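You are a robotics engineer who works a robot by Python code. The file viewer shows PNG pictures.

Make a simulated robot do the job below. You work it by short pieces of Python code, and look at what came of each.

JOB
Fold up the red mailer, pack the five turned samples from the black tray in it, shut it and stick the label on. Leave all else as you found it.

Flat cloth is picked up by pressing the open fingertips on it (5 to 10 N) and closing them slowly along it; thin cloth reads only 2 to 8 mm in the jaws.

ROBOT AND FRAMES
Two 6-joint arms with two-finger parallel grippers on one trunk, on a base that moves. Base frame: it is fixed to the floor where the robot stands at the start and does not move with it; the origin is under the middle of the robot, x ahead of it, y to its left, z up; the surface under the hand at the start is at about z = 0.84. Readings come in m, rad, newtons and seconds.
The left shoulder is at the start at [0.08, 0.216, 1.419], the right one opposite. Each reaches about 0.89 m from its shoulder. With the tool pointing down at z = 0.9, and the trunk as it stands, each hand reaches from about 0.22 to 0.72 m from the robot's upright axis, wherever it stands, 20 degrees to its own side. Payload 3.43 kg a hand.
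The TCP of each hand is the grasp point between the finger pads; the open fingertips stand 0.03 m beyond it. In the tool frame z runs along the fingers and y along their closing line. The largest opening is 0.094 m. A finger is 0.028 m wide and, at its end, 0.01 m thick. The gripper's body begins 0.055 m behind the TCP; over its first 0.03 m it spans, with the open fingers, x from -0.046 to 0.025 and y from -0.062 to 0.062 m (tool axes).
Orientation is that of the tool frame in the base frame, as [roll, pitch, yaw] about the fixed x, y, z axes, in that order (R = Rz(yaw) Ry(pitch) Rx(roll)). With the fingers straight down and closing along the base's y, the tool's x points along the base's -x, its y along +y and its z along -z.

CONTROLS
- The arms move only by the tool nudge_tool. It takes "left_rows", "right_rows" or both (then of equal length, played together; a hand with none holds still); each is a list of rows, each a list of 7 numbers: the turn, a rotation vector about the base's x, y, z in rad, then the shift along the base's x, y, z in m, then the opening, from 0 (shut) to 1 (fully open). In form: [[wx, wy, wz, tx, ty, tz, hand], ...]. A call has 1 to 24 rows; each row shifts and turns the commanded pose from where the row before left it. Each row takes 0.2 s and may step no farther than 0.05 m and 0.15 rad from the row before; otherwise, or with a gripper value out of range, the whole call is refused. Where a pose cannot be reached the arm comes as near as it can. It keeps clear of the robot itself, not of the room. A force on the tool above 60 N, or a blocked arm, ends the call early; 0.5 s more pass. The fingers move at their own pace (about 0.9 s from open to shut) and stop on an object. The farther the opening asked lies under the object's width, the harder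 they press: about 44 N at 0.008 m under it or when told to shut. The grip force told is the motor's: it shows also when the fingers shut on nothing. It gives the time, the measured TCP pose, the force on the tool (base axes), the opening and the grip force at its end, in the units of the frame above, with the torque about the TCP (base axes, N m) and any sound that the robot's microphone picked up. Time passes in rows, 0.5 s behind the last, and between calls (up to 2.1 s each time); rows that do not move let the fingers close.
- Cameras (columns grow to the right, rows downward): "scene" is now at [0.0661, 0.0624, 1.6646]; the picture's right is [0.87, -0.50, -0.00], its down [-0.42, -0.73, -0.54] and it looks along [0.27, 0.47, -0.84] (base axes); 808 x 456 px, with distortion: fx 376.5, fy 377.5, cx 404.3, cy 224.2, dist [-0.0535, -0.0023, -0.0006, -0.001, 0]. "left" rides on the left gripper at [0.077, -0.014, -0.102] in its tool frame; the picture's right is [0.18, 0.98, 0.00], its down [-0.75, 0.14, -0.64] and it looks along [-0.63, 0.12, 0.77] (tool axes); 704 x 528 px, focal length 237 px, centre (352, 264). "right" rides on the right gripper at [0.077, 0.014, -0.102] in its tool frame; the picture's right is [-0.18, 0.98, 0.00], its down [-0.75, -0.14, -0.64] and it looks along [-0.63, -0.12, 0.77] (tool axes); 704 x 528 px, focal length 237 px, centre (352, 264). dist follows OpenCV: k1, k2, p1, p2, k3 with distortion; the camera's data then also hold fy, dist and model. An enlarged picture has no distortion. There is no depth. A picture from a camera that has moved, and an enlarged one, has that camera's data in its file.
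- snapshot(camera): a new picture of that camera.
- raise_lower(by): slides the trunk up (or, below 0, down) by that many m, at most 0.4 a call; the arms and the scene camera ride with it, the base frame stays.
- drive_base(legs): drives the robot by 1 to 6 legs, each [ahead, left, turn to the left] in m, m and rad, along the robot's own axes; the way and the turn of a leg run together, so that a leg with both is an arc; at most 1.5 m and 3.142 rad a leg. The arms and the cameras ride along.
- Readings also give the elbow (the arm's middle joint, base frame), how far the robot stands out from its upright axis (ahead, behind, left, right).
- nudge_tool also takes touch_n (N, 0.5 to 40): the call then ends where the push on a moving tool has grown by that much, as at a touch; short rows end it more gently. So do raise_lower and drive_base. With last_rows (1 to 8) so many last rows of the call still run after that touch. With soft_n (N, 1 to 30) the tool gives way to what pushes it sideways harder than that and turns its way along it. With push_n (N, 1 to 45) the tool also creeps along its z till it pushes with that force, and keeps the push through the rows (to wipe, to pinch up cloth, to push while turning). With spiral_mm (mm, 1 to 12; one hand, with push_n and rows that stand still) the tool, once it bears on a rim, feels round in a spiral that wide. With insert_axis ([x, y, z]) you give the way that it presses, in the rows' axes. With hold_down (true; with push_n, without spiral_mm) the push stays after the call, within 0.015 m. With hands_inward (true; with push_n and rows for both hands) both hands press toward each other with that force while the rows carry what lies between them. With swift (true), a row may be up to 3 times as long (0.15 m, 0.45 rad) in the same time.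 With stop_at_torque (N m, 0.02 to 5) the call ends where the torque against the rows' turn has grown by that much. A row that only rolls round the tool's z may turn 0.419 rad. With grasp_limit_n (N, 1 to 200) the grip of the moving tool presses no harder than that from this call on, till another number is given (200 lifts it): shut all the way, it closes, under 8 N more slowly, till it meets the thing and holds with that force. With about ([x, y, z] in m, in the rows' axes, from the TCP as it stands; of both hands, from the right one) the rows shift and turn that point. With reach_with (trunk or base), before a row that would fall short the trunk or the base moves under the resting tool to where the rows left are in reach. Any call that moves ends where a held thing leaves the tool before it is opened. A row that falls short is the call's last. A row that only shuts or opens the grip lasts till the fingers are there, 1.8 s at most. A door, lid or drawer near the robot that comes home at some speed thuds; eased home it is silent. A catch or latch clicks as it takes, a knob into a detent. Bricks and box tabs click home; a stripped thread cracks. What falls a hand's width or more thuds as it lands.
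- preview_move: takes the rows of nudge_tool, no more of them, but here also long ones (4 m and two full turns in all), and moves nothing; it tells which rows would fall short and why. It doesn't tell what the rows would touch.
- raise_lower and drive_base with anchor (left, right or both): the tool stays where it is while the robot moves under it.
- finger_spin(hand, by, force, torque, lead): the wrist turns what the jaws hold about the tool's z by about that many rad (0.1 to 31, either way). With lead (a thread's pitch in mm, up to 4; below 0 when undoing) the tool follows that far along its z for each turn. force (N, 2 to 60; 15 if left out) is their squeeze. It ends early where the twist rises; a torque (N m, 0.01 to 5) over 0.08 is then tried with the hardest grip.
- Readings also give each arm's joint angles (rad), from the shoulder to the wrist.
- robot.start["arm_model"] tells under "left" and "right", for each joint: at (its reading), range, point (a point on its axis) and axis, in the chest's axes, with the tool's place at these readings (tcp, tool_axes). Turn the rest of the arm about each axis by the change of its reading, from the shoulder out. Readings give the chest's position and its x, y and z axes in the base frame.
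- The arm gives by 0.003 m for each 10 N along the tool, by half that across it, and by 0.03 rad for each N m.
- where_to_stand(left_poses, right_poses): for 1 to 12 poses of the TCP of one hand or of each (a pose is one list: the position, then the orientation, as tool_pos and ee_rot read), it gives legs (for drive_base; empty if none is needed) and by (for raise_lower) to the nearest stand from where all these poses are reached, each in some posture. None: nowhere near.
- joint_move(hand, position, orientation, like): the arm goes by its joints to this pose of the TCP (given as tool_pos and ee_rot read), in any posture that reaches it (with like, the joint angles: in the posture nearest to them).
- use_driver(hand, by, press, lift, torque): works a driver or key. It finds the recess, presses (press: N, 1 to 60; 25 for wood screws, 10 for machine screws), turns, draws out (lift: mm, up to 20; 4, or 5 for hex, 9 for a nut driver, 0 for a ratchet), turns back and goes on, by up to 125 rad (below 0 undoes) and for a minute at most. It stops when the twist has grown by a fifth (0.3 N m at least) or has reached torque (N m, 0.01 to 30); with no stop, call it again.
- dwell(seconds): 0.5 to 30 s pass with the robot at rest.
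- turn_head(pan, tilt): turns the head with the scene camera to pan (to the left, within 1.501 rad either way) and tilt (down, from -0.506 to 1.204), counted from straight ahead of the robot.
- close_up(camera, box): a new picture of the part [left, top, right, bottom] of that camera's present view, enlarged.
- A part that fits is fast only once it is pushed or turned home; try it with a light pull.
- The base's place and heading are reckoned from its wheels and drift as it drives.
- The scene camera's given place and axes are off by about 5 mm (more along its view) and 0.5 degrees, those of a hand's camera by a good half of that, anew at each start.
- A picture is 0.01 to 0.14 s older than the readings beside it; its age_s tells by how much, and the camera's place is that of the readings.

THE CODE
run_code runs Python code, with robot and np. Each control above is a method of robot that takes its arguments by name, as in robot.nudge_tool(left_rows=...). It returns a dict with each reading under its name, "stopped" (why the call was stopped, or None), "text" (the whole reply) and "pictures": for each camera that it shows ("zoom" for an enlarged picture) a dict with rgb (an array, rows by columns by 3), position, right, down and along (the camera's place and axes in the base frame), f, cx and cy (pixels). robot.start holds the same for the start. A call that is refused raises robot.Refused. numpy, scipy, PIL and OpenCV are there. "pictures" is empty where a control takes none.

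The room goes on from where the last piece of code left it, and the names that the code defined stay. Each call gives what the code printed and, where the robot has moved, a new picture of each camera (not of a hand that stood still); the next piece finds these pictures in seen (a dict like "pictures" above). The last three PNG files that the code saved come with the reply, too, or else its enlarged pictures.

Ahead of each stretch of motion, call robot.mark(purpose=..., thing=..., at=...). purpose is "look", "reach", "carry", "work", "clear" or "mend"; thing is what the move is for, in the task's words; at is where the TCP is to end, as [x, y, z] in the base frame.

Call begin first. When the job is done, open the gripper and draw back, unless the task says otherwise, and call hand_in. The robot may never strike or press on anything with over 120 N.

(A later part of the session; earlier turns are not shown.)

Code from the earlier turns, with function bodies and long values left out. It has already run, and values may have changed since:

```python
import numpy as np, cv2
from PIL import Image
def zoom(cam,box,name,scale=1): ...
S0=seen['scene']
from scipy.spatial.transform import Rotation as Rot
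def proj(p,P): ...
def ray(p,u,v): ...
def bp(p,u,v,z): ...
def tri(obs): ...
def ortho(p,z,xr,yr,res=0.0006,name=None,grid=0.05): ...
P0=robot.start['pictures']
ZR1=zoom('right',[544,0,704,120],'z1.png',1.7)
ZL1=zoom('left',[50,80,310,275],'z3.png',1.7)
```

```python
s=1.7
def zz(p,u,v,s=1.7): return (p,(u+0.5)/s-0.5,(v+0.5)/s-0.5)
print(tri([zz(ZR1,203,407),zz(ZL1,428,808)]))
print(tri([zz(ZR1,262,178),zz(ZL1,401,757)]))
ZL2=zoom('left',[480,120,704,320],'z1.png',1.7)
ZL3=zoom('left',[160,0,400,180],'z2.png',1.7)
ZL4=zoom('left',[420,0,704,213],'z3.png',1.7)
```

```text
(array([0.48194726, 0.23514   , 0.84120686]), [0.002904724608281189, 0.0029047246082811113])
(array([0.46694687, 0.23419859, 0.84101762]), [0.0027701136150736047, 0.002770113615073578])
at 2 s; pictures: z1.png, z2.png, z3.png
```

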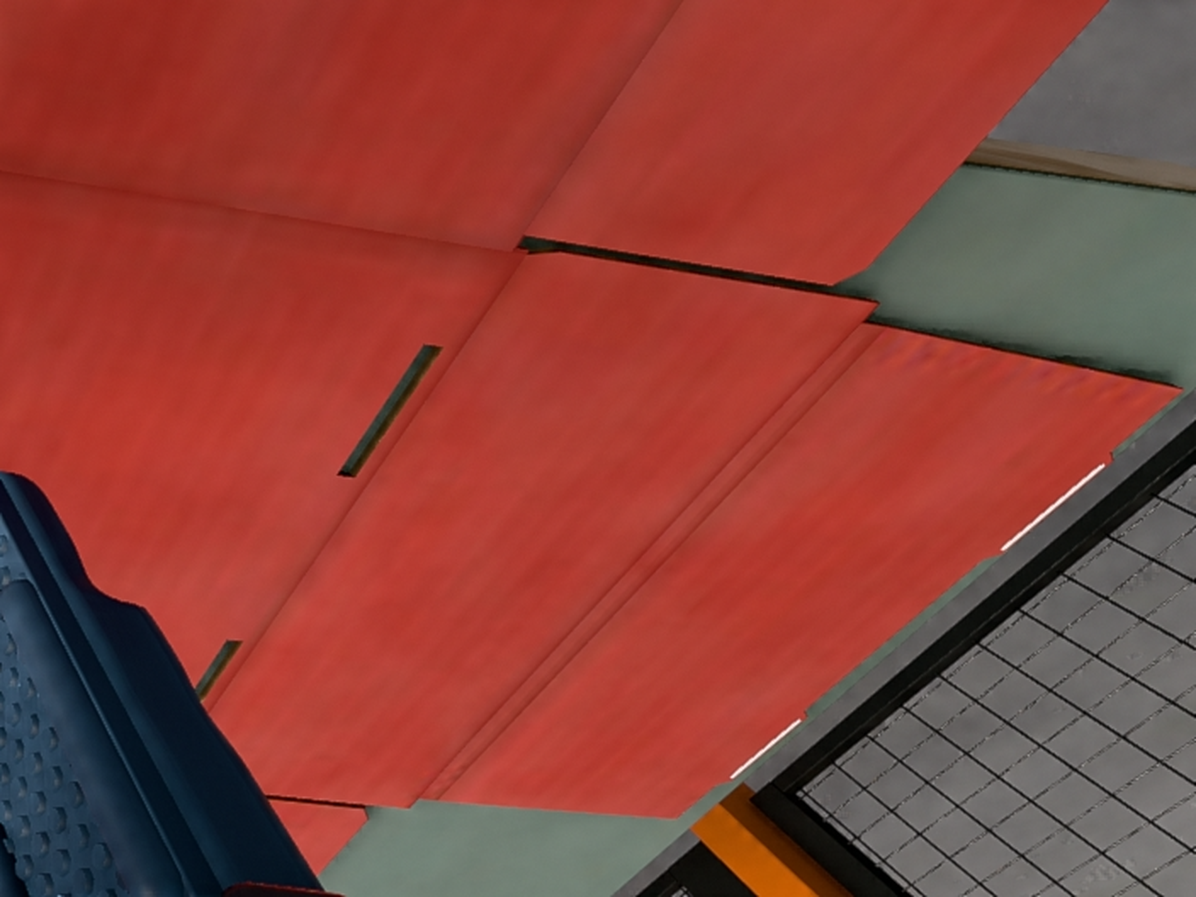

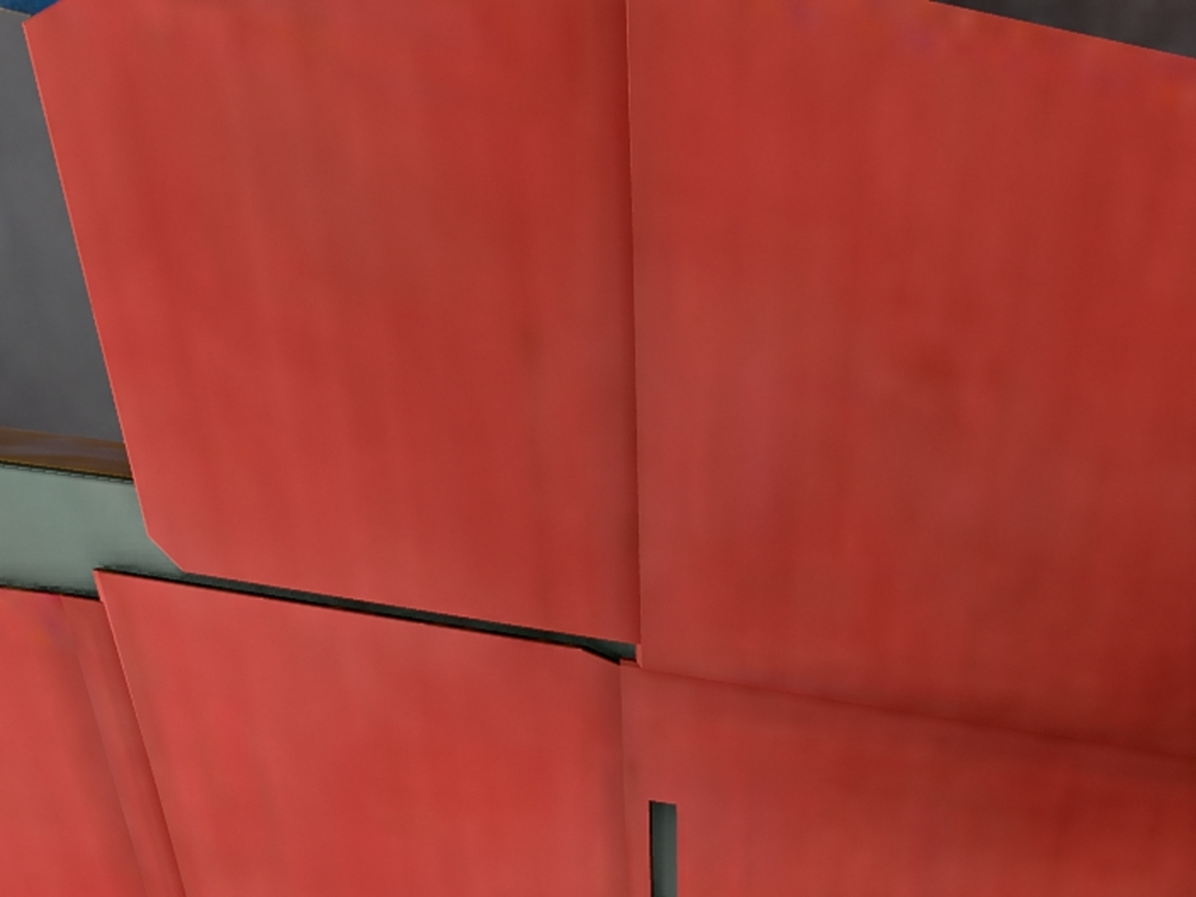

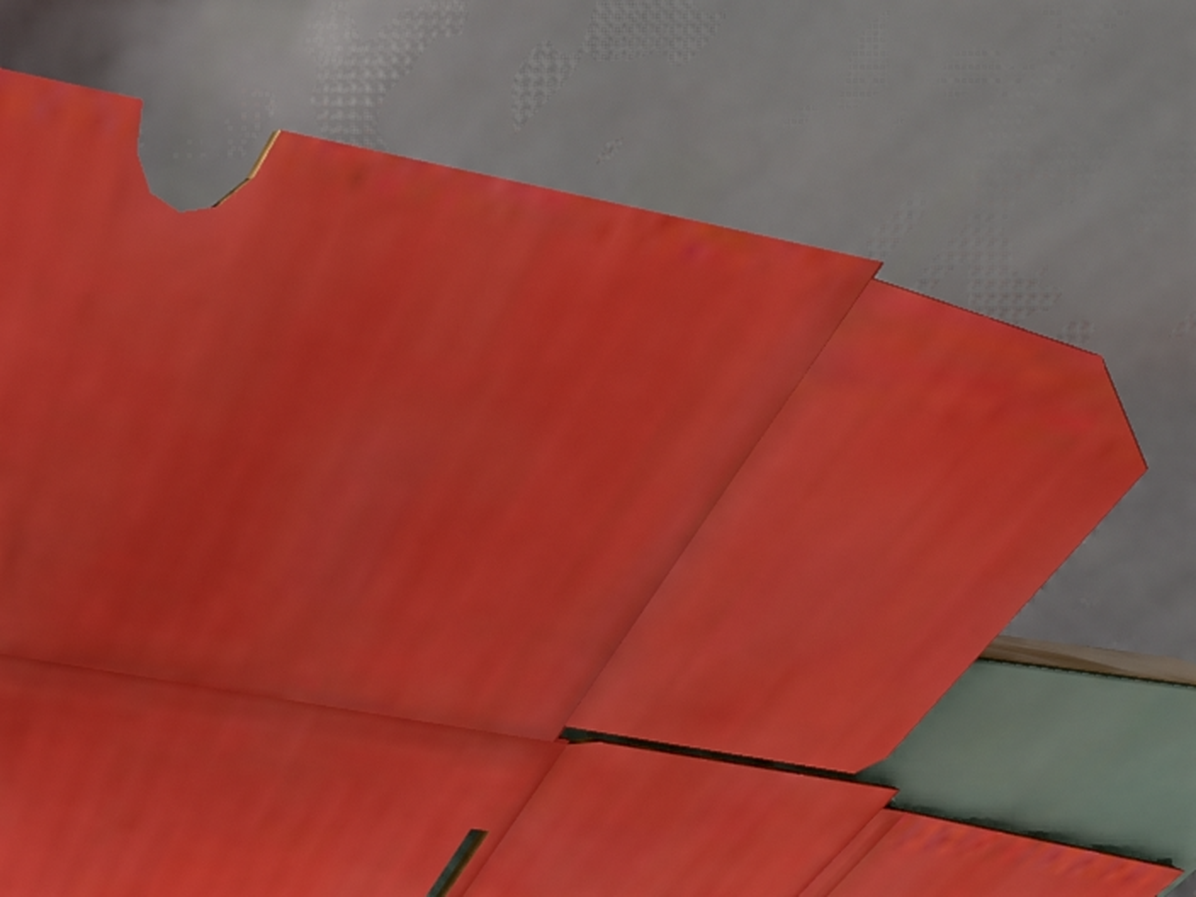

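```python
def B(p,u,v,z=0.842,s=1.7): return bp(*zz(p,u,v,s),z)
pts={
'baseFR':B(ZL3,621,661),'baseFL':B(ZL2,527,253),
'fwFR_bot':B(ZL3,641,668),'fwFL_bot':B(ZL2,514,250),'fwL_top':B(ZL4,883,262),
'earL_top':B(ZL4,874,279),'earL_c1':B(ZL4,1102,357),'earL_c2':B(ZL4,1147,467),'earL_c3':B(ZL4,886,757),'earL_c4':B(ZL4,856,772),'earL_bot':B(ZL4,568,727),
'earR_c2':B(ZL3,24,22),'earR_c3':B(ZL3,147,534),'earR_c4':B(ZL3,184,571),'earR_bot':B(ZL3,639,644),
'owR_F':B(ZL1,593,158),'spR_F':B(ZL1,598,186),'spR_F2':B(ZL1,562,182),'iwR_F':B(ZL1,68,124),'iwR_B':B(ZL1,428,808),
'tabR1a':B(ZL1,110,240),'tabR1b':B(ZL1,195,396),'tabR2a':B(ZL1,332,652),'tabR2b':B(ZL1,385,749),
'slotR1a':B(ZL1,1105,371),'slotR1b':B(ZL1,1131,374),'slotR1c':B(ZL1,1131,536),'slotR2a':B(ZL1,1112,734),'slotR2c':B(ZL1,1133,839),
'owL_F':B(ZL2,879,303),'spL_F':B(ZL2,863,321),'spL_F2':B(ZL2,884,325),'iwL_F':B(ZL2,1182,388),'iwL_B':B(ZL2,677,818),'owL_B':B(ZL2,410,807),'spL_B':B(ZL2,418,799),
'slotL1a':B(ZL2,442,347),'slotL1b':B(ZL2,423,345),'slotL1c':B(ZL2,337,475),
'notchR':B(ZL4,141,99),'notchL':B(ZL4,281,131),'notchB':B(ZL4,182,212),
'tbl1':B(ZL3,0,463,0.839),'tbl2':B(ZL2,1196,192,0.839),'tbl3':B(ZL1,70,3,0.839)}
ev=pts['iwL_F']-pts['iwR_F']; ev/=np.linalg.norm(ev); eu=np.array([ev[1],-ev[0],0])
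O=(pts['iwL_F']+pts['iwR_F']+pts['iwL_B']+pts['iwR_B'])/4
print(O,eu,np.arctan2(eu[1],eu[0]))
for k,v in pts.items(): print(k,np.round(v,4),np.round([(v-O)@eu*1000,(v-O)@ev*1000],1))
ZS1=zoom('scene',[10,305,250,456],'z1.png',1.7)
```

```text
[0.40146576 0.5122893  0.842     ] [0.99914881 0.04125114 0.        ] 0.04126285105459631
baseFR [0.3291 0.3927 0.842 ] [ -77.2 -116.5]
baseFL [0.3199 0.6286 0.842 ] [-76.7 119.6]
fwFR_bot [0.3295 0.3959 0.842 ] [ -76.7 -113.3]
fwFL_bot [0.3198 0.6257 0.842 ] [-76.9 116.7]
fwL_top [0.2425 0.6226 0.842 ] [-154.3  116.8]
earL_top [0.2445 0.6231 0.842 ] [-152.2  117.2]
earL_c1 [0.246  0.6702 0.842 ] [-148.9  164.2]
earL_c2 [0.2573 0.6948 0.842 ] [-136.5  188.3]
earL_c3 [0.3099 0.6971 0.842 ] [-83.8 188.4]
earL_c4 [0.3138 0.6938 0.842 ] [-80.1 184.9]
earL_bot [0.3169 0.6262 0.842 ] [-79.8 117.3]
earR_c2 [0.2721 0.3209 0.842 ] [-137.1 -185.9]
earR_c3 [0.325  0.3227 0.842 ] [ -84.2 -186.3]
earR_c4 [0.329  0.3271 0.842 ] [ -80.  -182.1]
earR_bot [0.3261 0.3955 0.842 ] [ -80.1 -113.6]
owR_F [0.3314 0.3136 0.842 ] [ -78.2 -195.7]
spR_F [0.3356 0.3133 0.842 ] [ -74.  -196.1]
spR_F2 [0.3361 0.3075 0.842 ] [ -73.8 -201.9]
iwR_F [0.3422 0.2308 0.842 ] [ -70.8 -278.8]
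iwR_B [0.4846 0.2361 0.842 ] [  71.7 -279.4]
tabR1a [0.3598 0.2282 0.842 ] [ -53.3 -282.1]
tabR1b [0.3861 0.2295 0.842 ] [ -27. -282.]
tabR2a [0.4413 0.2315 0.842 ] [  28.2 -282.2]
tabR2b [0.4674 0.2327 0.842 ] [  54.3 -282.1]
slotR1a [0.3499 0.3975 0.842 ] [ -56.3 -112.6]
slotR1b [0.3495 0.4022 0.842 ] [ -56.4 -107.8]
slotR1c [0.3815 0.4033 0.842 ] [ -24.5 -108. ]
slotR2a [0.4313 0.4007 0.842 ] [  25.2 -112.7]
slotR2c [0.4624 0.4066 0.842 ] [  56.5 -108.1]
owL_F [0.3155 0.7064 0.842 ] [-77.9 197.5]
spL_F [0.3193 0.7067 0.842 ] [-74.1 197.6]
spL_F2 [0.3192 0.7118 0.842 ] [-73.9 202.7]
iwL_F [0.3192 0.7878 0.842 ] [-70.8 278.7]
iwL_B [0.4598 0.7944 0.842 ] [ 69.9 279.5]
owL_B [0.4702 0.7128 0.842 ] [ 77.  197.5]
spL_B [0.4667 0.7129 0.842 ] [ 73.4 197.7]
slotL1a [0.3404 0.6253 0.842 ] [-56.3 115.5]
slotL1b [0.3408 0.6211 0.842 ] [-56.1 111.3]
slotL1c [0.3723 0.6226 0.842 ] [-24.6 111.4]
notchR [0.2473 0.4968 0.842 ] [-154.7   -9.1]
notchL [0.2466 0.5192 0.842 ] [-154.5   13.3]
notchB [0.2578 0.5089 0.842 ] [-143.7    2.5]
tbl1 [0.3203 0.3019 0.839 ] [ -89.7 -206.9]
tbl2 [0.2861 0.7498 0.839 ] [-105.4  242.1]
tbl3 [0.3253 0.2374 0.839 ] [ -87.5 -271.5]
at 2 s; pictures: z1.png
```

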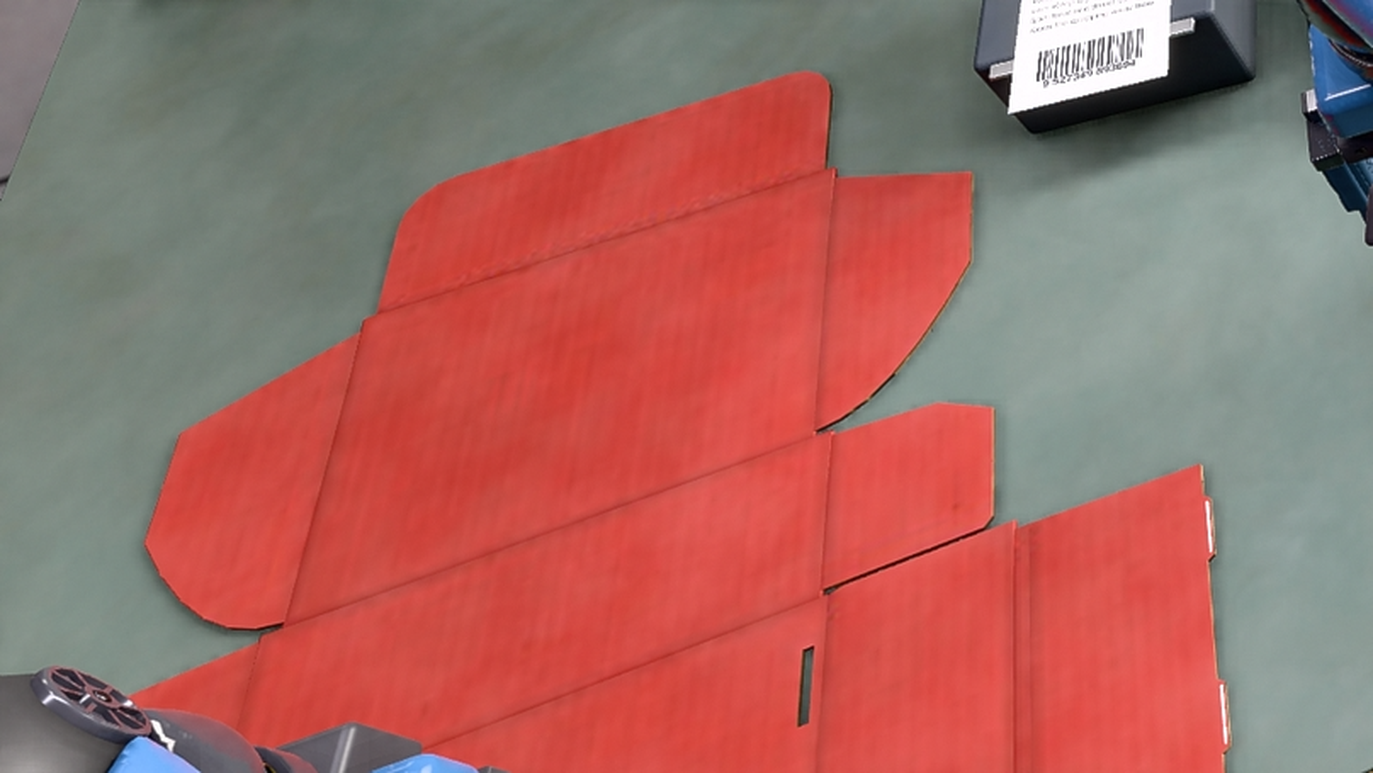

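```python
q={'bwR_bot':(826,596),'bwR_top':(833,433),'bwL_top':(260,637),'lidR_h':(816,433),'lidL_h':(284,626),'lidR_f':(835,169),'lidL_f':(363,322),
'dR1':(836,178),'dR2':(972,172),'dR3':(971,260),'dR4':(935,322),'dR5':(895,375),'dR6':(850,413),'dR7':(820,429),
'dL1':(358,335),'dL2':(180,435),'dL3':(146,543),'dL4':(178,597),'dL5':(222,626),'dL6':(260,629),
'tR0':(826,168),'tR1':(830,88),'tR2':(800,71),'tL0':(378,313),'tL1':(402,218),'tL2':(445,182),
'eBR1':(940,403),'eBR2':(993,407),'eBR3':(993,517),'iwR_B':(1200,464),'owR_B':(1016,521),'tabR2b':(1211,499),'tabR2a':(1215,556),'slot':(804,648)}
Q={k:B(ZS1,*v) for k,v in q.items()}
e2v=Q['lidL_h']-Q['lidR_h'];e2v/=np.linalg.norm(e2v);e2u=np.array([e2v[1],-e2v[0],0]);O2=(Q['lidL_h']+Q['lidR_h'])/2
print(O2,np.arctan2(e2u[1],e2u[0]))
for k,v in Q.items(): print(k,np.round(v,4),np.round([(v-O2)@e2u*1000,(v-O2)@e2v*1000],1))
ZS2=zoom('scene',[170,265,260,340],'z1.png',1.7)
```

```text
[0.55993583 0.5165081  0.842     ] 0.04613911478909416
bwR_bot [0.4853 0.3964 0.842 ] [ -80.1 -116.6]
bwR_top [0.5621 0.4017 0.842 ] [  -3.2 -114.8]
bwL_top [0.5535 0.6322 0.842 ] [ -1.1 115.9]
lidR_h [0.5649 0.4094 0.842 ] [  -0.  -107.2]
lidL_h [0.555  0.6236 0.842 ] [ -0.  107.2]
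lidR_f [0.712  0.4167 0.842 ] [ 147.3 -106.7]
lidL_f [0.7024 0.6317 0.842 ] [147.6 108.5]
dR1 [0.7061 0.4156 0.842 ] [ 141.4 -107.6]
dR2 [0.6849 0.3469 0.842 ] [ 117.  -175.2]
dR3 [0.6322 0.3443 0.842 ] [  64.3 -175.3]
dR4 [0.6036 0.3594 0.842 ] [  36.4 -158.9]
dR5 [0.5818 0.376  0.842 ] [  15.4 -141.3]
dR6 [0.5695 0.395  0.842 ] [   4.  -121.8]
dR7 [0.5663 0.4078 0.842 ] [   1.3 -108.9]
dL1 [0.6956 0.632  0.842 ] [140.8 109.2]
dL2 [0.6687 0.6982 0.842 ] [117.  176.5]
dL3 [0.617  0.6951 0.842 ] [ 65.3 175.8]
dL4 [0.5852 0.6727 0.842 ] [ 32.4 154.9]
dL5 [0.5645 0.6498 0.842 ] [ 10.7 132.9]
dL6 [0.5573 0.6333 0.842 ] [  2.7 116.8]
tR0 [0.7143 0.4213 0.842 ] [ 149.8 -102.2]
tR1 [0.7665 0.425  0.842 ] [ 202.1 -100.9]
tR2 [0.7841 0.4422 0.842 ] [220.5 -84.5]
tL0 [0.7051 0.6259 0.842 ] [150.1 102.6]
tL1 [0.7597 0.6289 0.842 ] [204.7 103.1]
tL2 [0.7754 0.613  0.842 ] [219.6  86.5]
eBR1 [0.5597 0.3541 0.842 ] [  -7.8 -162.2]
eBR2 [0.5488 0.3296 0.842 ] [ -19.8 -186.2]
eBR3 [0.4952 0.3269 0.842 ] [ -73.4 -186.4]
iwR_B [0.4867 0.2352 0.842 ] [ -86.2 -277.6]
owR_B [0.4896 0.3167 0.842 ] [ -79.4 -196.4]
tabR2b [0.4686 0.2307 0.842 ] [-104.4 -281.3]
tabR2a [0.4424 0.2298 0.842 ] [-130.7 -281. ]
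slot [0.4658 0.4031 0.842 ] [ -99.3 -109. ]
at 2 s; pictures: z1.png
```

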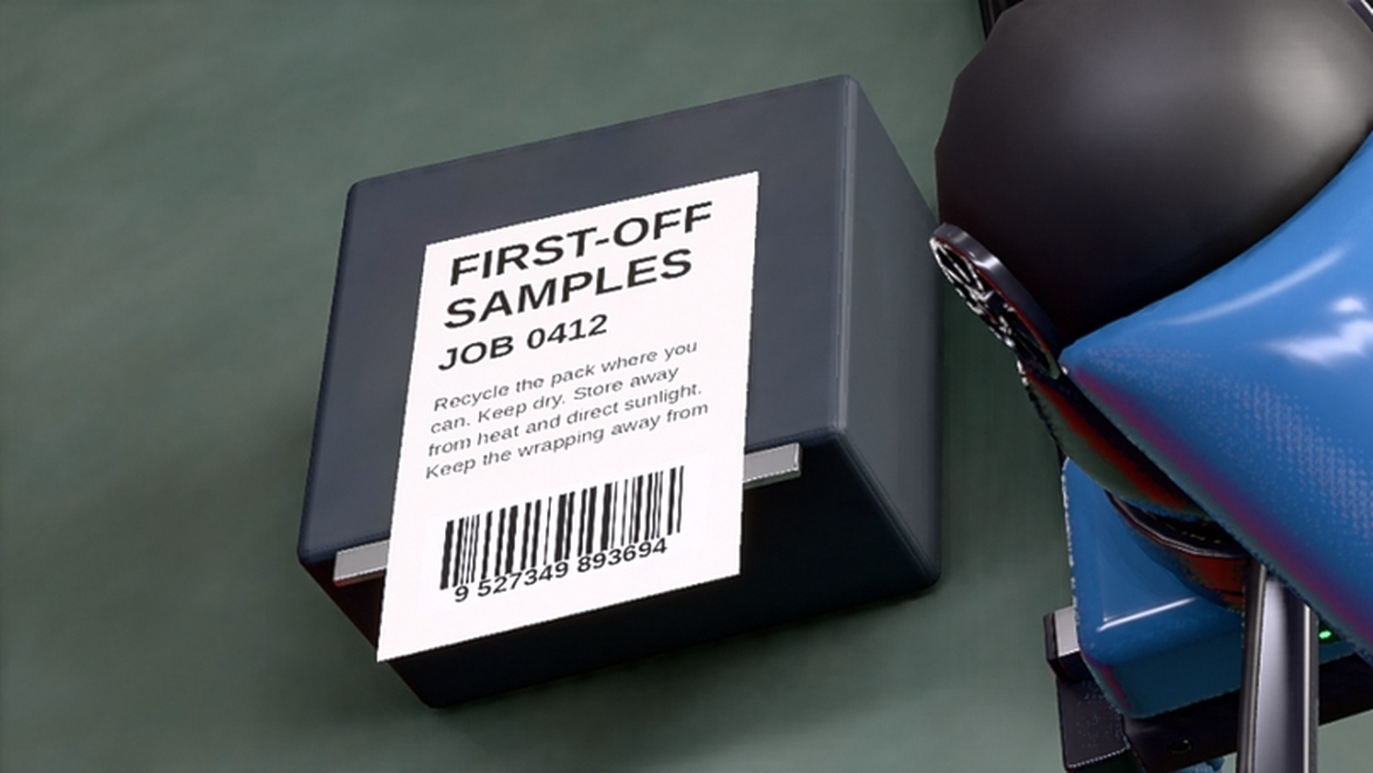

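```python
ZF1=zoom('right',[400,180,560,330],'z1.png',1.7)
ZF2=zoom('right',[160,200,320,380],'z2.png',1.7)
ZF3=zoom('scene',[225,255,325,375],'z3.png',1.7)
```

```text
at 2 s; pictures: z1.png, z2.png, z3.png
```

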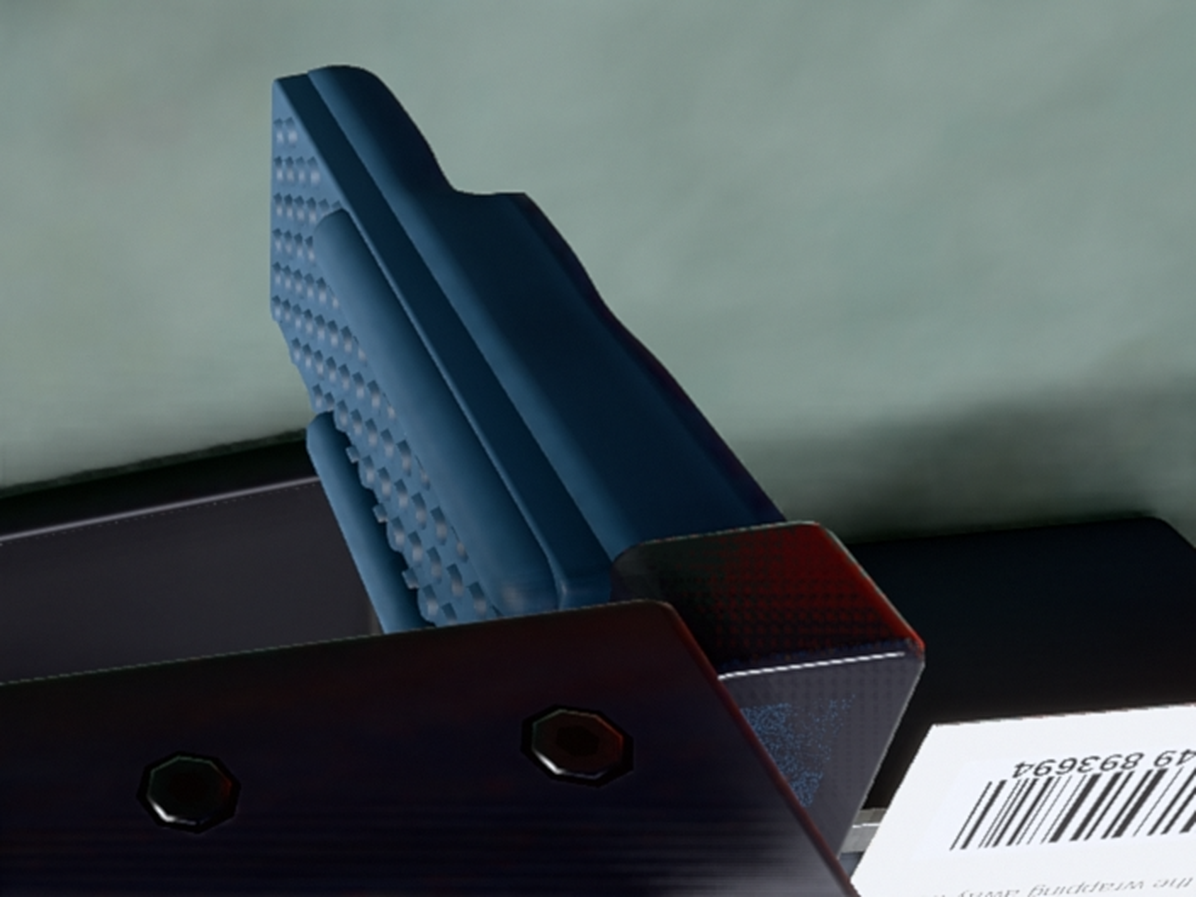

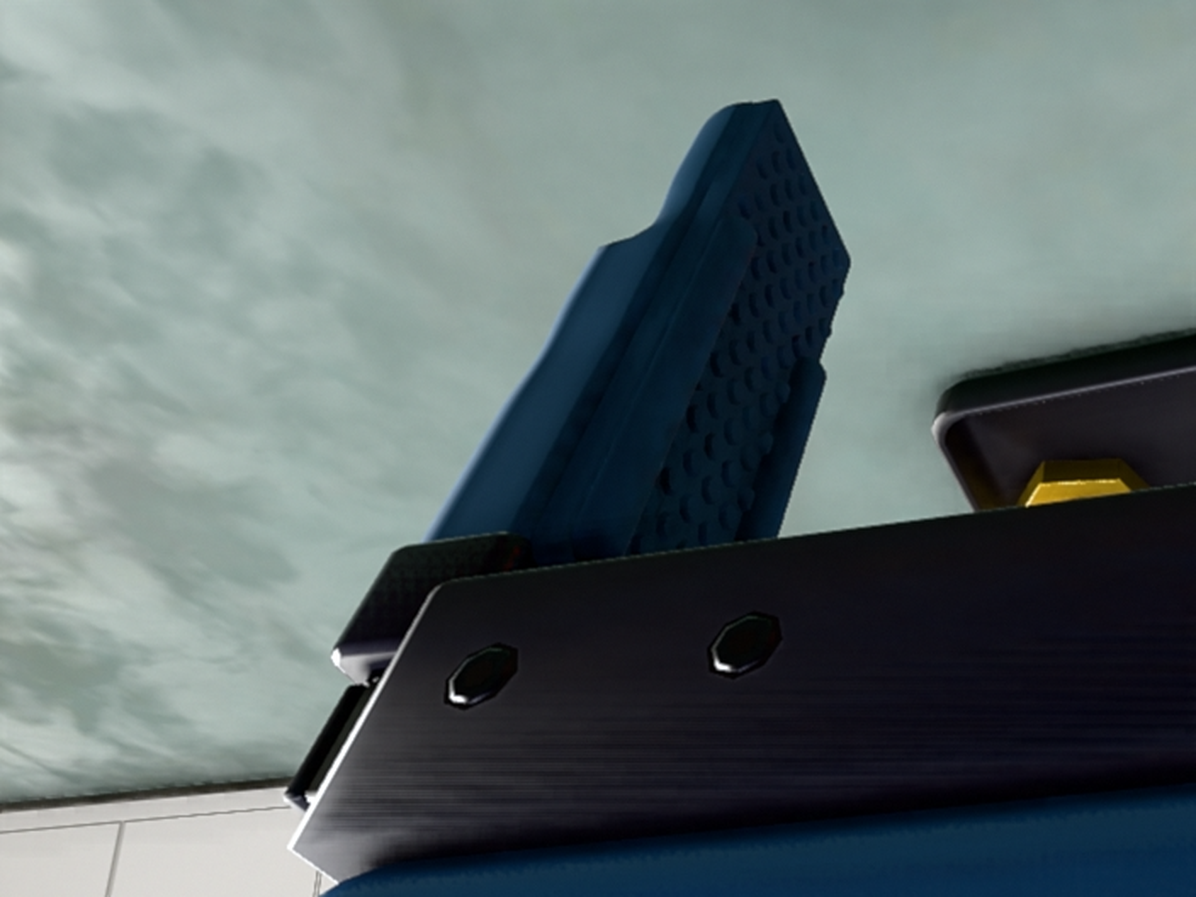

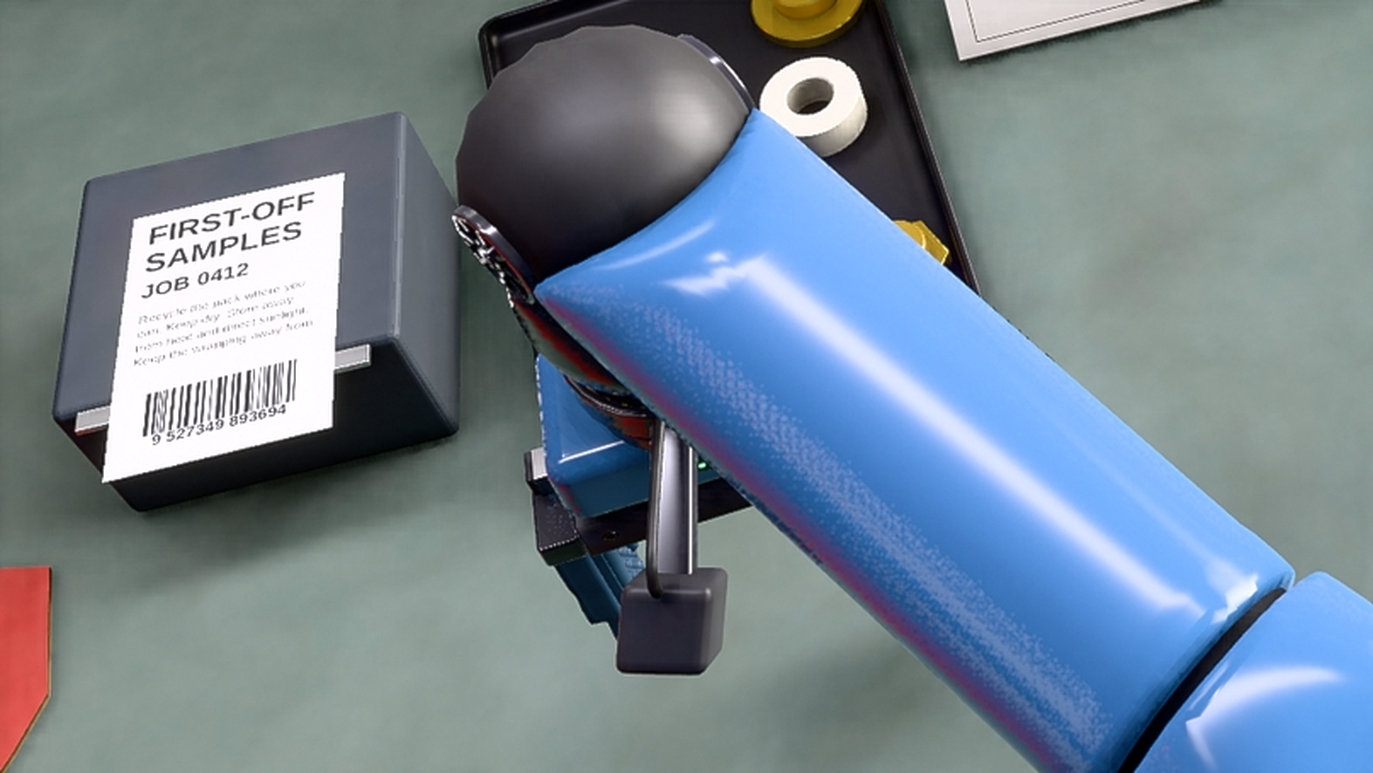

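```python
ST=robot.start
def pose(r,h): return np.array(r[h+'_tool_pos'],float),Rot.from_euler('xyz',r[h+'_ee_rot']).as_matrix()
p,R=pose(ST,'right')
def toolpt(Z,u,v,axis,val):
    o=R.T@(Z['position']-p); d=R.T@ray(*zz(Z,u,v)); return np.round((o+d*(val-o[axis])/d[axis])*1000,1)
for nm,(u,v) in dict(tip=(274,80),padback=(308,72),t2=(350,67),t3=(385,90),s1=(452,188),s2=(525,194),s3=(608,308),s4=(785,522),pb=(560,585),car1=(815,523),car2=(923,650),car3=(625,550)).items(): print(nm,toolpt(ZF1,u,v,0,0.014))
print('tip far',toolpt(ZF1,273,318,0,-0.014), 'z-plane',toolpt(ZF1,274,80,2,0.03),toolpt(ZF1,273,318,2,0.03))
for nm,(u,v) in dict(tip=(778,99),t2=(735,104),t3=(710,120),s1=(655,222),s2=(600,247),s3=(533,372),s4=(425,540),car1=(397,548),car2=(333,655)).items(): print(nm,toolpt(ZF2,u,v,0,0.014))
print('tip far',toolpt(ZF2,850,263,0,-0.014),'z-plane',toolpt(ZF2,778,99,2,0.03),toolpt(ZF2,850,263,2,0.03))
print('body',toolpt(ZF1,668,602,0,0.025),toolpt(ZF2,437,585,0,0.025),toolpt(ZF2,289,848,0,0.025))
print(R.T@(ZF1['position']-p))
```

```text
tip [14.  46.2 30.6]
padback [14.  49.5 31.1]
t2 [14.  53.4 30.6]
t3 [14.  54.9 24.6]
s1 [14.  54.8  5.3]
s2 [14.  59.6  2.6]
s3 [ 14.   59.2 -14.5]
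s4 [ 14.   59.7 -38.2]
pb [ 14.   45.9 -41. ]
car1 [ 14.   61.2 -38.6]
car2 [ 14.   61.4 -49. ]
car3 [ 14.   50.5 -38.8]
tip far [-14.   46.5  31. ] z-plane [14.3 46.  30. ] [-13.3  46.3  30. ]
tip [ 14.  -45.8  29.4]
t2 [ 14.  -51.7  30. ]
t3 [ 14.  -54.1  26.8]
s1 [ 14.  -53.7   4.8]
s2 [ 14.  -58.9   1.5]
s3 [ 14.  -57.9 -18.8]
s4 [ 14.  -58.6 -39.1]
car1 [ 14.  -60.9 -39.6]
car2 [ 14.  -60.6 -49.8]
tip far [-14.  -47.1  32. ] z-plane [ 13.7 -46.1  30. ] [-12.6 -46.2  30. ]
body [ 25.   44.7 -53.4] [ 25. -43. -54.] [ 25.  -42.8 -71.4]
[ 0.07792126  0.01443607 -0.10176943]
at 2 s; pictures: none, as the robot has not moved
```

```python
SC0=P0['scene']
for uv in [(385,85),(497,38),(397,57)]: print(np.round(bp(SC0,*uv,0.0),3))
for uv in [(520,81),(413,128)]: print('table',np.round(bp(SC0,*uv,0.839),3))
for uv in [(567,331),(454,190),(300,210),(0,305)]: print('table',np.round(bp(S0,*uv,0.839),3))
AM=ST['arm_model']
JI=[0,1,3,4,5,6]
def fk(h,q,full=False):
    m=AM[h]; Rm=np.eye(3); t=np.zeros(3); P=[]
    for i in range(7):
        pt=np.array(m['point'][i]); P.append(Rm@pt+t)
        if i==2: continue
        a=np.array(m['axis'][i]); a=a/np.linalg.norm(a)
        Ri=Rot.from_rotvec(a*(q[i]-m['at'][i])).as_matrix()
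        t=Rm@(pt-Ri@pt)+t; Rm=Rm@Ri
    pos=Rm@np.array(m['tcp'])+t; Rt=Rm@np.array(m['tool_axes']).T
    return (pos,Rt,P) if full else (pos,Rt)
from scipy.optimize import least_squares
def ik(h,pos,Rt,q0):
    rg=np.array(AM[h]['range'])[JI]
    def f(x):
        q=np.zeros(7);q[JI]=x; a,b=fk(h,q)
        return np.r_[(a-pos)*5,Rot.from_matrix(b@Rt.T).as_rotvec()]
    x0=np.clip(np.array(q0,float)[JI],rg[:,0]+1e-3,rg[:,1]-1e-3)
    s=least_squares(f,x0,bounds=(rg[:,0],rg[:,1]),max_nfev=60)
    q=np.zeros(7);q[JI]=s.x
    return q,np.linalg.norm(s.fun)
print(fk('left',ST['left_joint angles'],True))
zoom('scene',[0,0,808,456],'z1.png')
Image.fromarray(cv2.resize(SC0['rgb'][0:160,140:560],None,fx=3,fy=3,interpolation=cv2.INTER_CUBIC)).save('z1.png')
ZL5=zoom('left',[500,200,704,528],'z2.png',1.5)
```

```text
[1.06  2.064 0.   ]
[2.113 2.151 0.   ]
[1.295 2.313 0.   ]
table [0.984 0.842 0.839]
table [0.534 0.823 0.839]
table [ 0.392 -0.559  0.839]
table [ 0.968 -0.521  0.839]
table [ 1.049 -0.011  0.839]
table [0.961 0.843 0.839]
(array([ 0.35554304,  0.45247372, -0.46657455]), array([[-1.00000000e+00,  6.99310105e-05,  2.00081331e-04],
       [ 6.99310199e-05,  1.00000000e+00,  1.99965851e-04],
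       [-2.00047348e-04,  1.99999844e-04, -1.00000000e+00]]), [array([0.0797, 0.2155, 0.1021]), array([7.96999947e-02, 2.15500011e-01, 2.00000000e-04]), array([ 0.08472362,  0.21981581, -0.10829828]), array([ 0.12459088,  0.25403767, -0.35928463]), array([ 0.20632305,  0.32429143, -0.35091026]), array([ 0.35544303,  0.45247374, -0.26157455]), array([ 0.35544303,  0.45247374, -0.33157455])])
at 2 s; pictures: z1.png, z2.png
```

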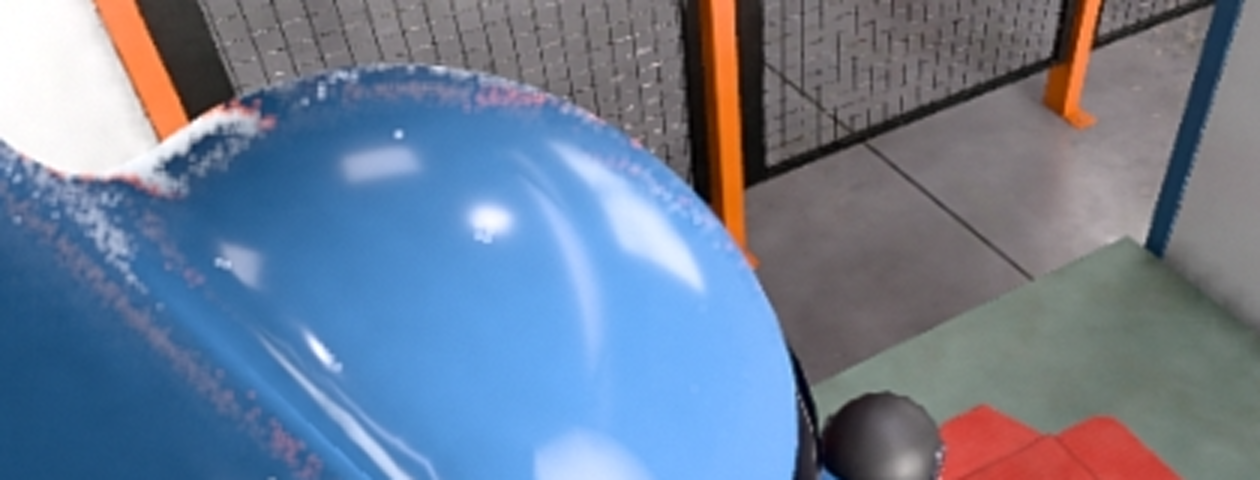

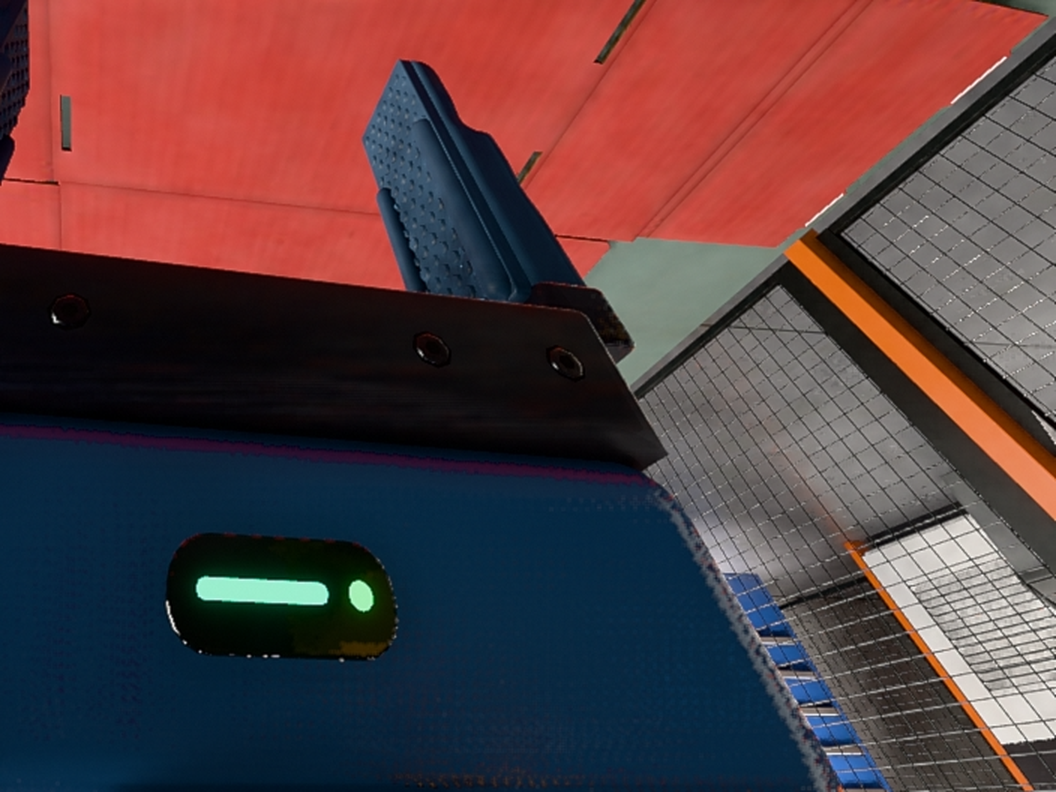

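```python
RD=np.diag([-1.,1.,-1.])
def Rx(a): return Rot.from_euler('x',a,degrees=True).as_matrix()
def Ry(a): return Rot.from_euler('y',a,degrees=True).as_matrix()
def Rz(a): return Rot.from_euler('z',a,degrees=True).as_matrix()
# box frame (mm): u back, v left, z up from the top face of the base
BOX=dict(o=np.array([0.4015,0.5135,0.842]),yaw=np.degrees(0.0415))
def W(u,v=None,z=None):
    a=np.array([u,v,z],float) if v is not None else np.array(u,float)
    return BOX['o']+(a/1000)@Rz(BOX['yaw']).T
def Bx(P): return ((np.array(P)-BOX['o'])@Rz(BOX['yaw']))*1000
def ori(fwd=0,left=0,yaw=0,spin=0):
    # fingers down, spun about themselves, tipped so that they point forward / left, then yawed (deg), box frame
    return Rz(BOX['yaw'])@Rz(yaw)@Rx(left)@Ry(-fwd)@Rz(spin)@RD
def tcp_for(ptbox,Rt,tool=(0,0,30)): return W(ptbox)-Rt@(np.array(tool,float)/1000)
def test(h,ptbox,Rt,bx,chz,by=0.505,hd=0.0415):
    C=Rz(np.degrees(hd)); pos=C.T@(tcp_for(ptbox,Rt)-np.array([bx,by,chz]))
    sg=1 if h=='left' else -1
    best=None
    for q0 in ([0,0.3,0,1.5,0,-1.6,0],[0,0.3,0,1.5,0.8,-1.6,0],[0,0.3,0,1.5,-0.8,-1.6,0]):
        q,e=ik(h,pos,C.T@Rt,q0)
        if best is None or e<best[1]-1e-4: best=(q,e)
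    return np.round(best[0],2),round(best[1],3)
cases=[('left',(5,45,0),ori()),('left',(5,45,0),ori(30)),('right',(-140,-60,-30),ori(32)),('right',(-50,-60,55),ori(32)),
('right',(153,-140,0),ori()),('right',(245,-180,0),ori(0,5)),('right',(110,-190,0),ori(0,5)),('right',(0,-282,0),ori(0,5)),('right',(0,-250,80),ori(0,40)),
('right',(95,-165,35),ori(0,55)),('right',(50,-100,50),ori(0,60)),('right',(-95,-165,35),ori(0,30)),('right',(0,-90,170),ori()),('right',(0,-112,20),ori()),('right',(90,-50,300),ori(0,60))]
for bx,chz in [(-0.05,1.418),(-0.1,1.418),(-0.08,1.35)]:
    print(bx,chz)
    for h,pt,Rt in cases: print('  ',h,pt,*test(h,pt,Rt,bx,chz))
```

```text
-0.05 1.418
   left (5, 45, 0) [-0.45  0.17  0.    1.55  0.   -1.72  0.45] 0.0
   left (5, 45, 0) [-0.61 -0.11  0.    1.77 -0.31 -1.23  0.65] 0.0
   right (-140, -60, -30) [-0.94 -0.47  0.    1.95 -0.48 -1.17  1.06] 0.0
   right (-50, -60, 55) [-0.64 -0.3   0.    2.1  -0.33 -1.34  0.64] 0.0
   right (153, -140, 0) [-0.12  0.52  0.    1.02 -0.   -1.55  0.12] 0.0
   right (245, -180, 0) [-0.01  0.95  0.    0.22  0.09 -1.12 -0.03] 0.08
   right (110, -190, 0) [ 0.01  0.36  0.    1.28  0.09 -1.64 -0.  ] 0.0
   right (0, -282, 0) [ 0.26  0.08  0.    1.66  0.09 -1.76 -0.24] 0.0
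   right (0, -250, 80) [ 0.48  0.17  0.    1.62  0.7  -2.01 -0.24] 0.045
   right (95, -165, 35) [ 0.31  0.43  0.    0.96  0.91 -1.72 -0.33] 0.0
   right (50, -100, 50) [ 0.23  0.23  0.    1.25  1.02 -1.72 -0.19] 0.0
   right (-95, -165, 35) [ 0.27 -0.19  0.    1.95  0.53 -1.87 -0.14] 0.0
   right (0, -90, 170) [-0.3   0.11  0.    2.09 -0.   -2.01  0.3 ] 0.229
   right (0, -112, 20) [-0.25  0.08  0.    1.72 -0.   -1.8   0.25] 0.0
   right (90, -50, 300) [ 0.1   0.43  0.    1.76  1.18 -1.94  0.52] 0.0
-0.1 1.418
   left (5, 45, 0) [-0.4   0.31  0.    1.36  0.   -1.67  0.41] 0.0
   left (5, 45, 0) [-0.53  0.01  0.    1.65 -0.28 -1.21  0.57] 0.0
   right (-140, -60, -30) [-0.74 -0.39  0.    1.89 -0.41 -1.11  0.85] 0.0
   right (-50, -60, 55) [-0.53 -0.19  0.    2.   -0.28 -1.33  0.53] 0.0
   right (153, -140, 0) [-0.11  0.76  0.    0.6  -0.   -1.36  0.11] 0.0
   right (245, -180, 0) [-0.01  0.97  0.    0.22  0.09 -1.03 -0.03] 0.247
   right (110, -190, 0) [ 0.01  0.53  0.    1.    0.09 -1.54 -0.02] 0.0
   right (0, -282, 0) [ 0.23  0.21  0.    1.48  0.09 -1.72 -0.22] 0.0
   right (0, -250, 80) [ 0.44  0.31  0.    1.43  0.69 -1.98 -0.23] 0.0
   right (95, -165, 35) [ 0.29  0.67  0.    0.54  0.9  -1.59 -0.46] 0.0
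   right (50, -100, 50) [ 0.21  0.4   0.    1.    1.02 -1.67 -0.25] 0.0
   right (-95, -165, 35) [ 0.24 -0.05  0.    1.82  0.53 -1.86 -0.11] 0.0
   right (0, -90, 170) [-0.26  0.26  0.    1.9  -0.   -2.01  0.26] 0.191
   right (0, -112, 20) [-0.21  0.21  0.    1.55 -0.   -1.77  0.21] 0.0
   right (90, -50, 300) [ 0.1   0.55  0.    1.55  1.15 -1.9   0.44] 0.0
-0.08 1.35
   left (5, 45, 0) [-0.42  0.27  0.    1.62  0.   -1.89  0.42] 0.0
   left (5, 45, 0) [-0.56 -0.03  0.    1.9  -0.27 -1.42  0.54] 0.0
   right (-140, -60, -30) [-0.81 -0.44  0.    2.14 -0.41 -1.32  0.84] 0.0
   right (-50, -60, 55) [-0.57 -0.19  0.    2.22 -0.29 -1.55  0.5 ] 0.0
   right (153, -140, 0) [-0.12  0.61  0.    1.08 -0.   -1.69  0.12] 0.0
   right (245, -180, 0) [-0.01  1.06  0.    0.22  0.09 -1.24 -0.02] 0.067
   right (110, -190, 0) [ 0.01  0.46  0.    1.33  0.09 -1.79  0.01] 0.0
   right (0, -282, 0) [ 0.24  0.18  0.    1.74  0.09 -1.94 -0.21] 0.0
   right (0, -250, 80) [ 0.46  0.23  0.    1.71  0.78 -2.01 -0.09] 0.166
   right (95, -165, 35) [ 0.3   0.49  0.    1.09  0.94 -1.82 -0.17] 0.0
   right (50, -100, 50) [ 0.22  0.3   0.    1.37  1.06 -1.81 -0.02] 0.0
   right (-95, -165, 35) [ 0.25 -0.09  0.    2.07  0.57 -2.01  0.  ] 0.04
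   right (0, -90, 170) [-0.28  0.2   0.    2.13 -0.   -2.01  0.28] 0.39
   right (0, -112, 20) [-0.23  0.2   0.    1.79 -0.   -1.99  0.23] 0.0
   right (90, -50, 300) [ 0.1   0.6   0.    1.71  1.23 -1.98  0.64] 0.0
at 2 s; pictures: none, as the robot has not moved
```

```python
robot.mark(purpose='reach',thing='red mailer',at=[0.48,0.60,0.951])
r=robot.drive_base(legs=[[-0.04,0.505,0.042]])
print(r['text'])
r=robot.turn_head(pan=0.0,tilt=1.05)
print(r['text'])
CUR=r
```

```text
clock: 5.7
left_tool_pos: [0.2855, 0.9688, 0.9517]
left_ee_rot: [3.138, -0.001, -3.103]
left_force: [-0.4, 0.0, 1.1]
left_ft_torque: [0.0, 0.02, 0.04]
left_opening: 0.0939
left_finger_force: 0.0
left_joint angles: [0.71, 0.061, 0.0, 1.936, 0.0, -1.997, -0.71]
left_elbow: [0.0635, 0.7596, 1.0602]
right_tool_pos: [0.4821, 0.5958, 0.9505]
right_ee_rot: [3.139, 0.002, -3.103]
right_force: [-0.1, -0.2, 0.3]
right_ft_torque: [0.0, -0.02, 0.01]
right_opening: 0.0939
right_finger_force: 0.0
right_joint angles: [-0.565, 0.552, 0.0, 1.222, 0.0, -1.772, 0.565]
right_elbow: [0.2163, 0.4165, 1.1305]
trunk travel left (down, up): [-0.75, 0.09]
robot x, y, heading: [-0.0504, 0.5069, 0.039]
stands out: [0.589, 0.35, 0.514, 0.317]
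chest position: [-0.0516, 0.5016, 1.4191]
chest axes: [[0.9993, 0.0378, -0.0002], [-0.0378, 0.9993, 0.0013], [0.0003, -0.0013, 1.0]]
head pan, tilt: [-0.347, 0.801]
clock: 7.0
left_tool_pos: [0.2865, 0.9706, 0.951]
left_ee_rot: [3.14, -0.001, -3.103]
left_force: [0.1, 0.6, -0.5]
left_ft_torque: [-0.02, -0.02, -0.06]
left_opening: 0.0939
left_finger_force: 0.0
left_joint angles: [0.71, 0.061, 0.0, 1.936, 0.0, -1.997, -0.71]
left_elbow: [0.0635, 0.7596, 1.0602]
right_tool_pos: [0.4803, 0.5973, 0.9519]
right_ee_rot: [3.141, 0.002, -3.103]
right_force: [-0.2, -0.5, 0.1]
right_ft_torque: [-0.01, 0.02, -0.02]
right_opening: 0.0939
right_finger_force: 0.0
right_joint angles: [-0.565, 0.552, 0.0, 1.222, 0.0, -1.772, 0.565]
right_elbow: [0.2163, 0.4165, 1.1305]
trunk travel left (down, up): [-0.75, 0.09]
robot x, y, heading: [-0.0504, 0.5071, 0.039]
stands out: [0.589, 0.35, 0.515, 0.317]
chest position: [-0.0516, 0.5041, 1.4181]
chest axes: [[0.9993, 0.0379, -0.0001], [-0.0379, 0.9993, 0.0001], [0.0001, -0.0001, 1.0]]
head pan, tilt: [0.002, 1.051]
at 7 s; pictures: scene, right, left
```

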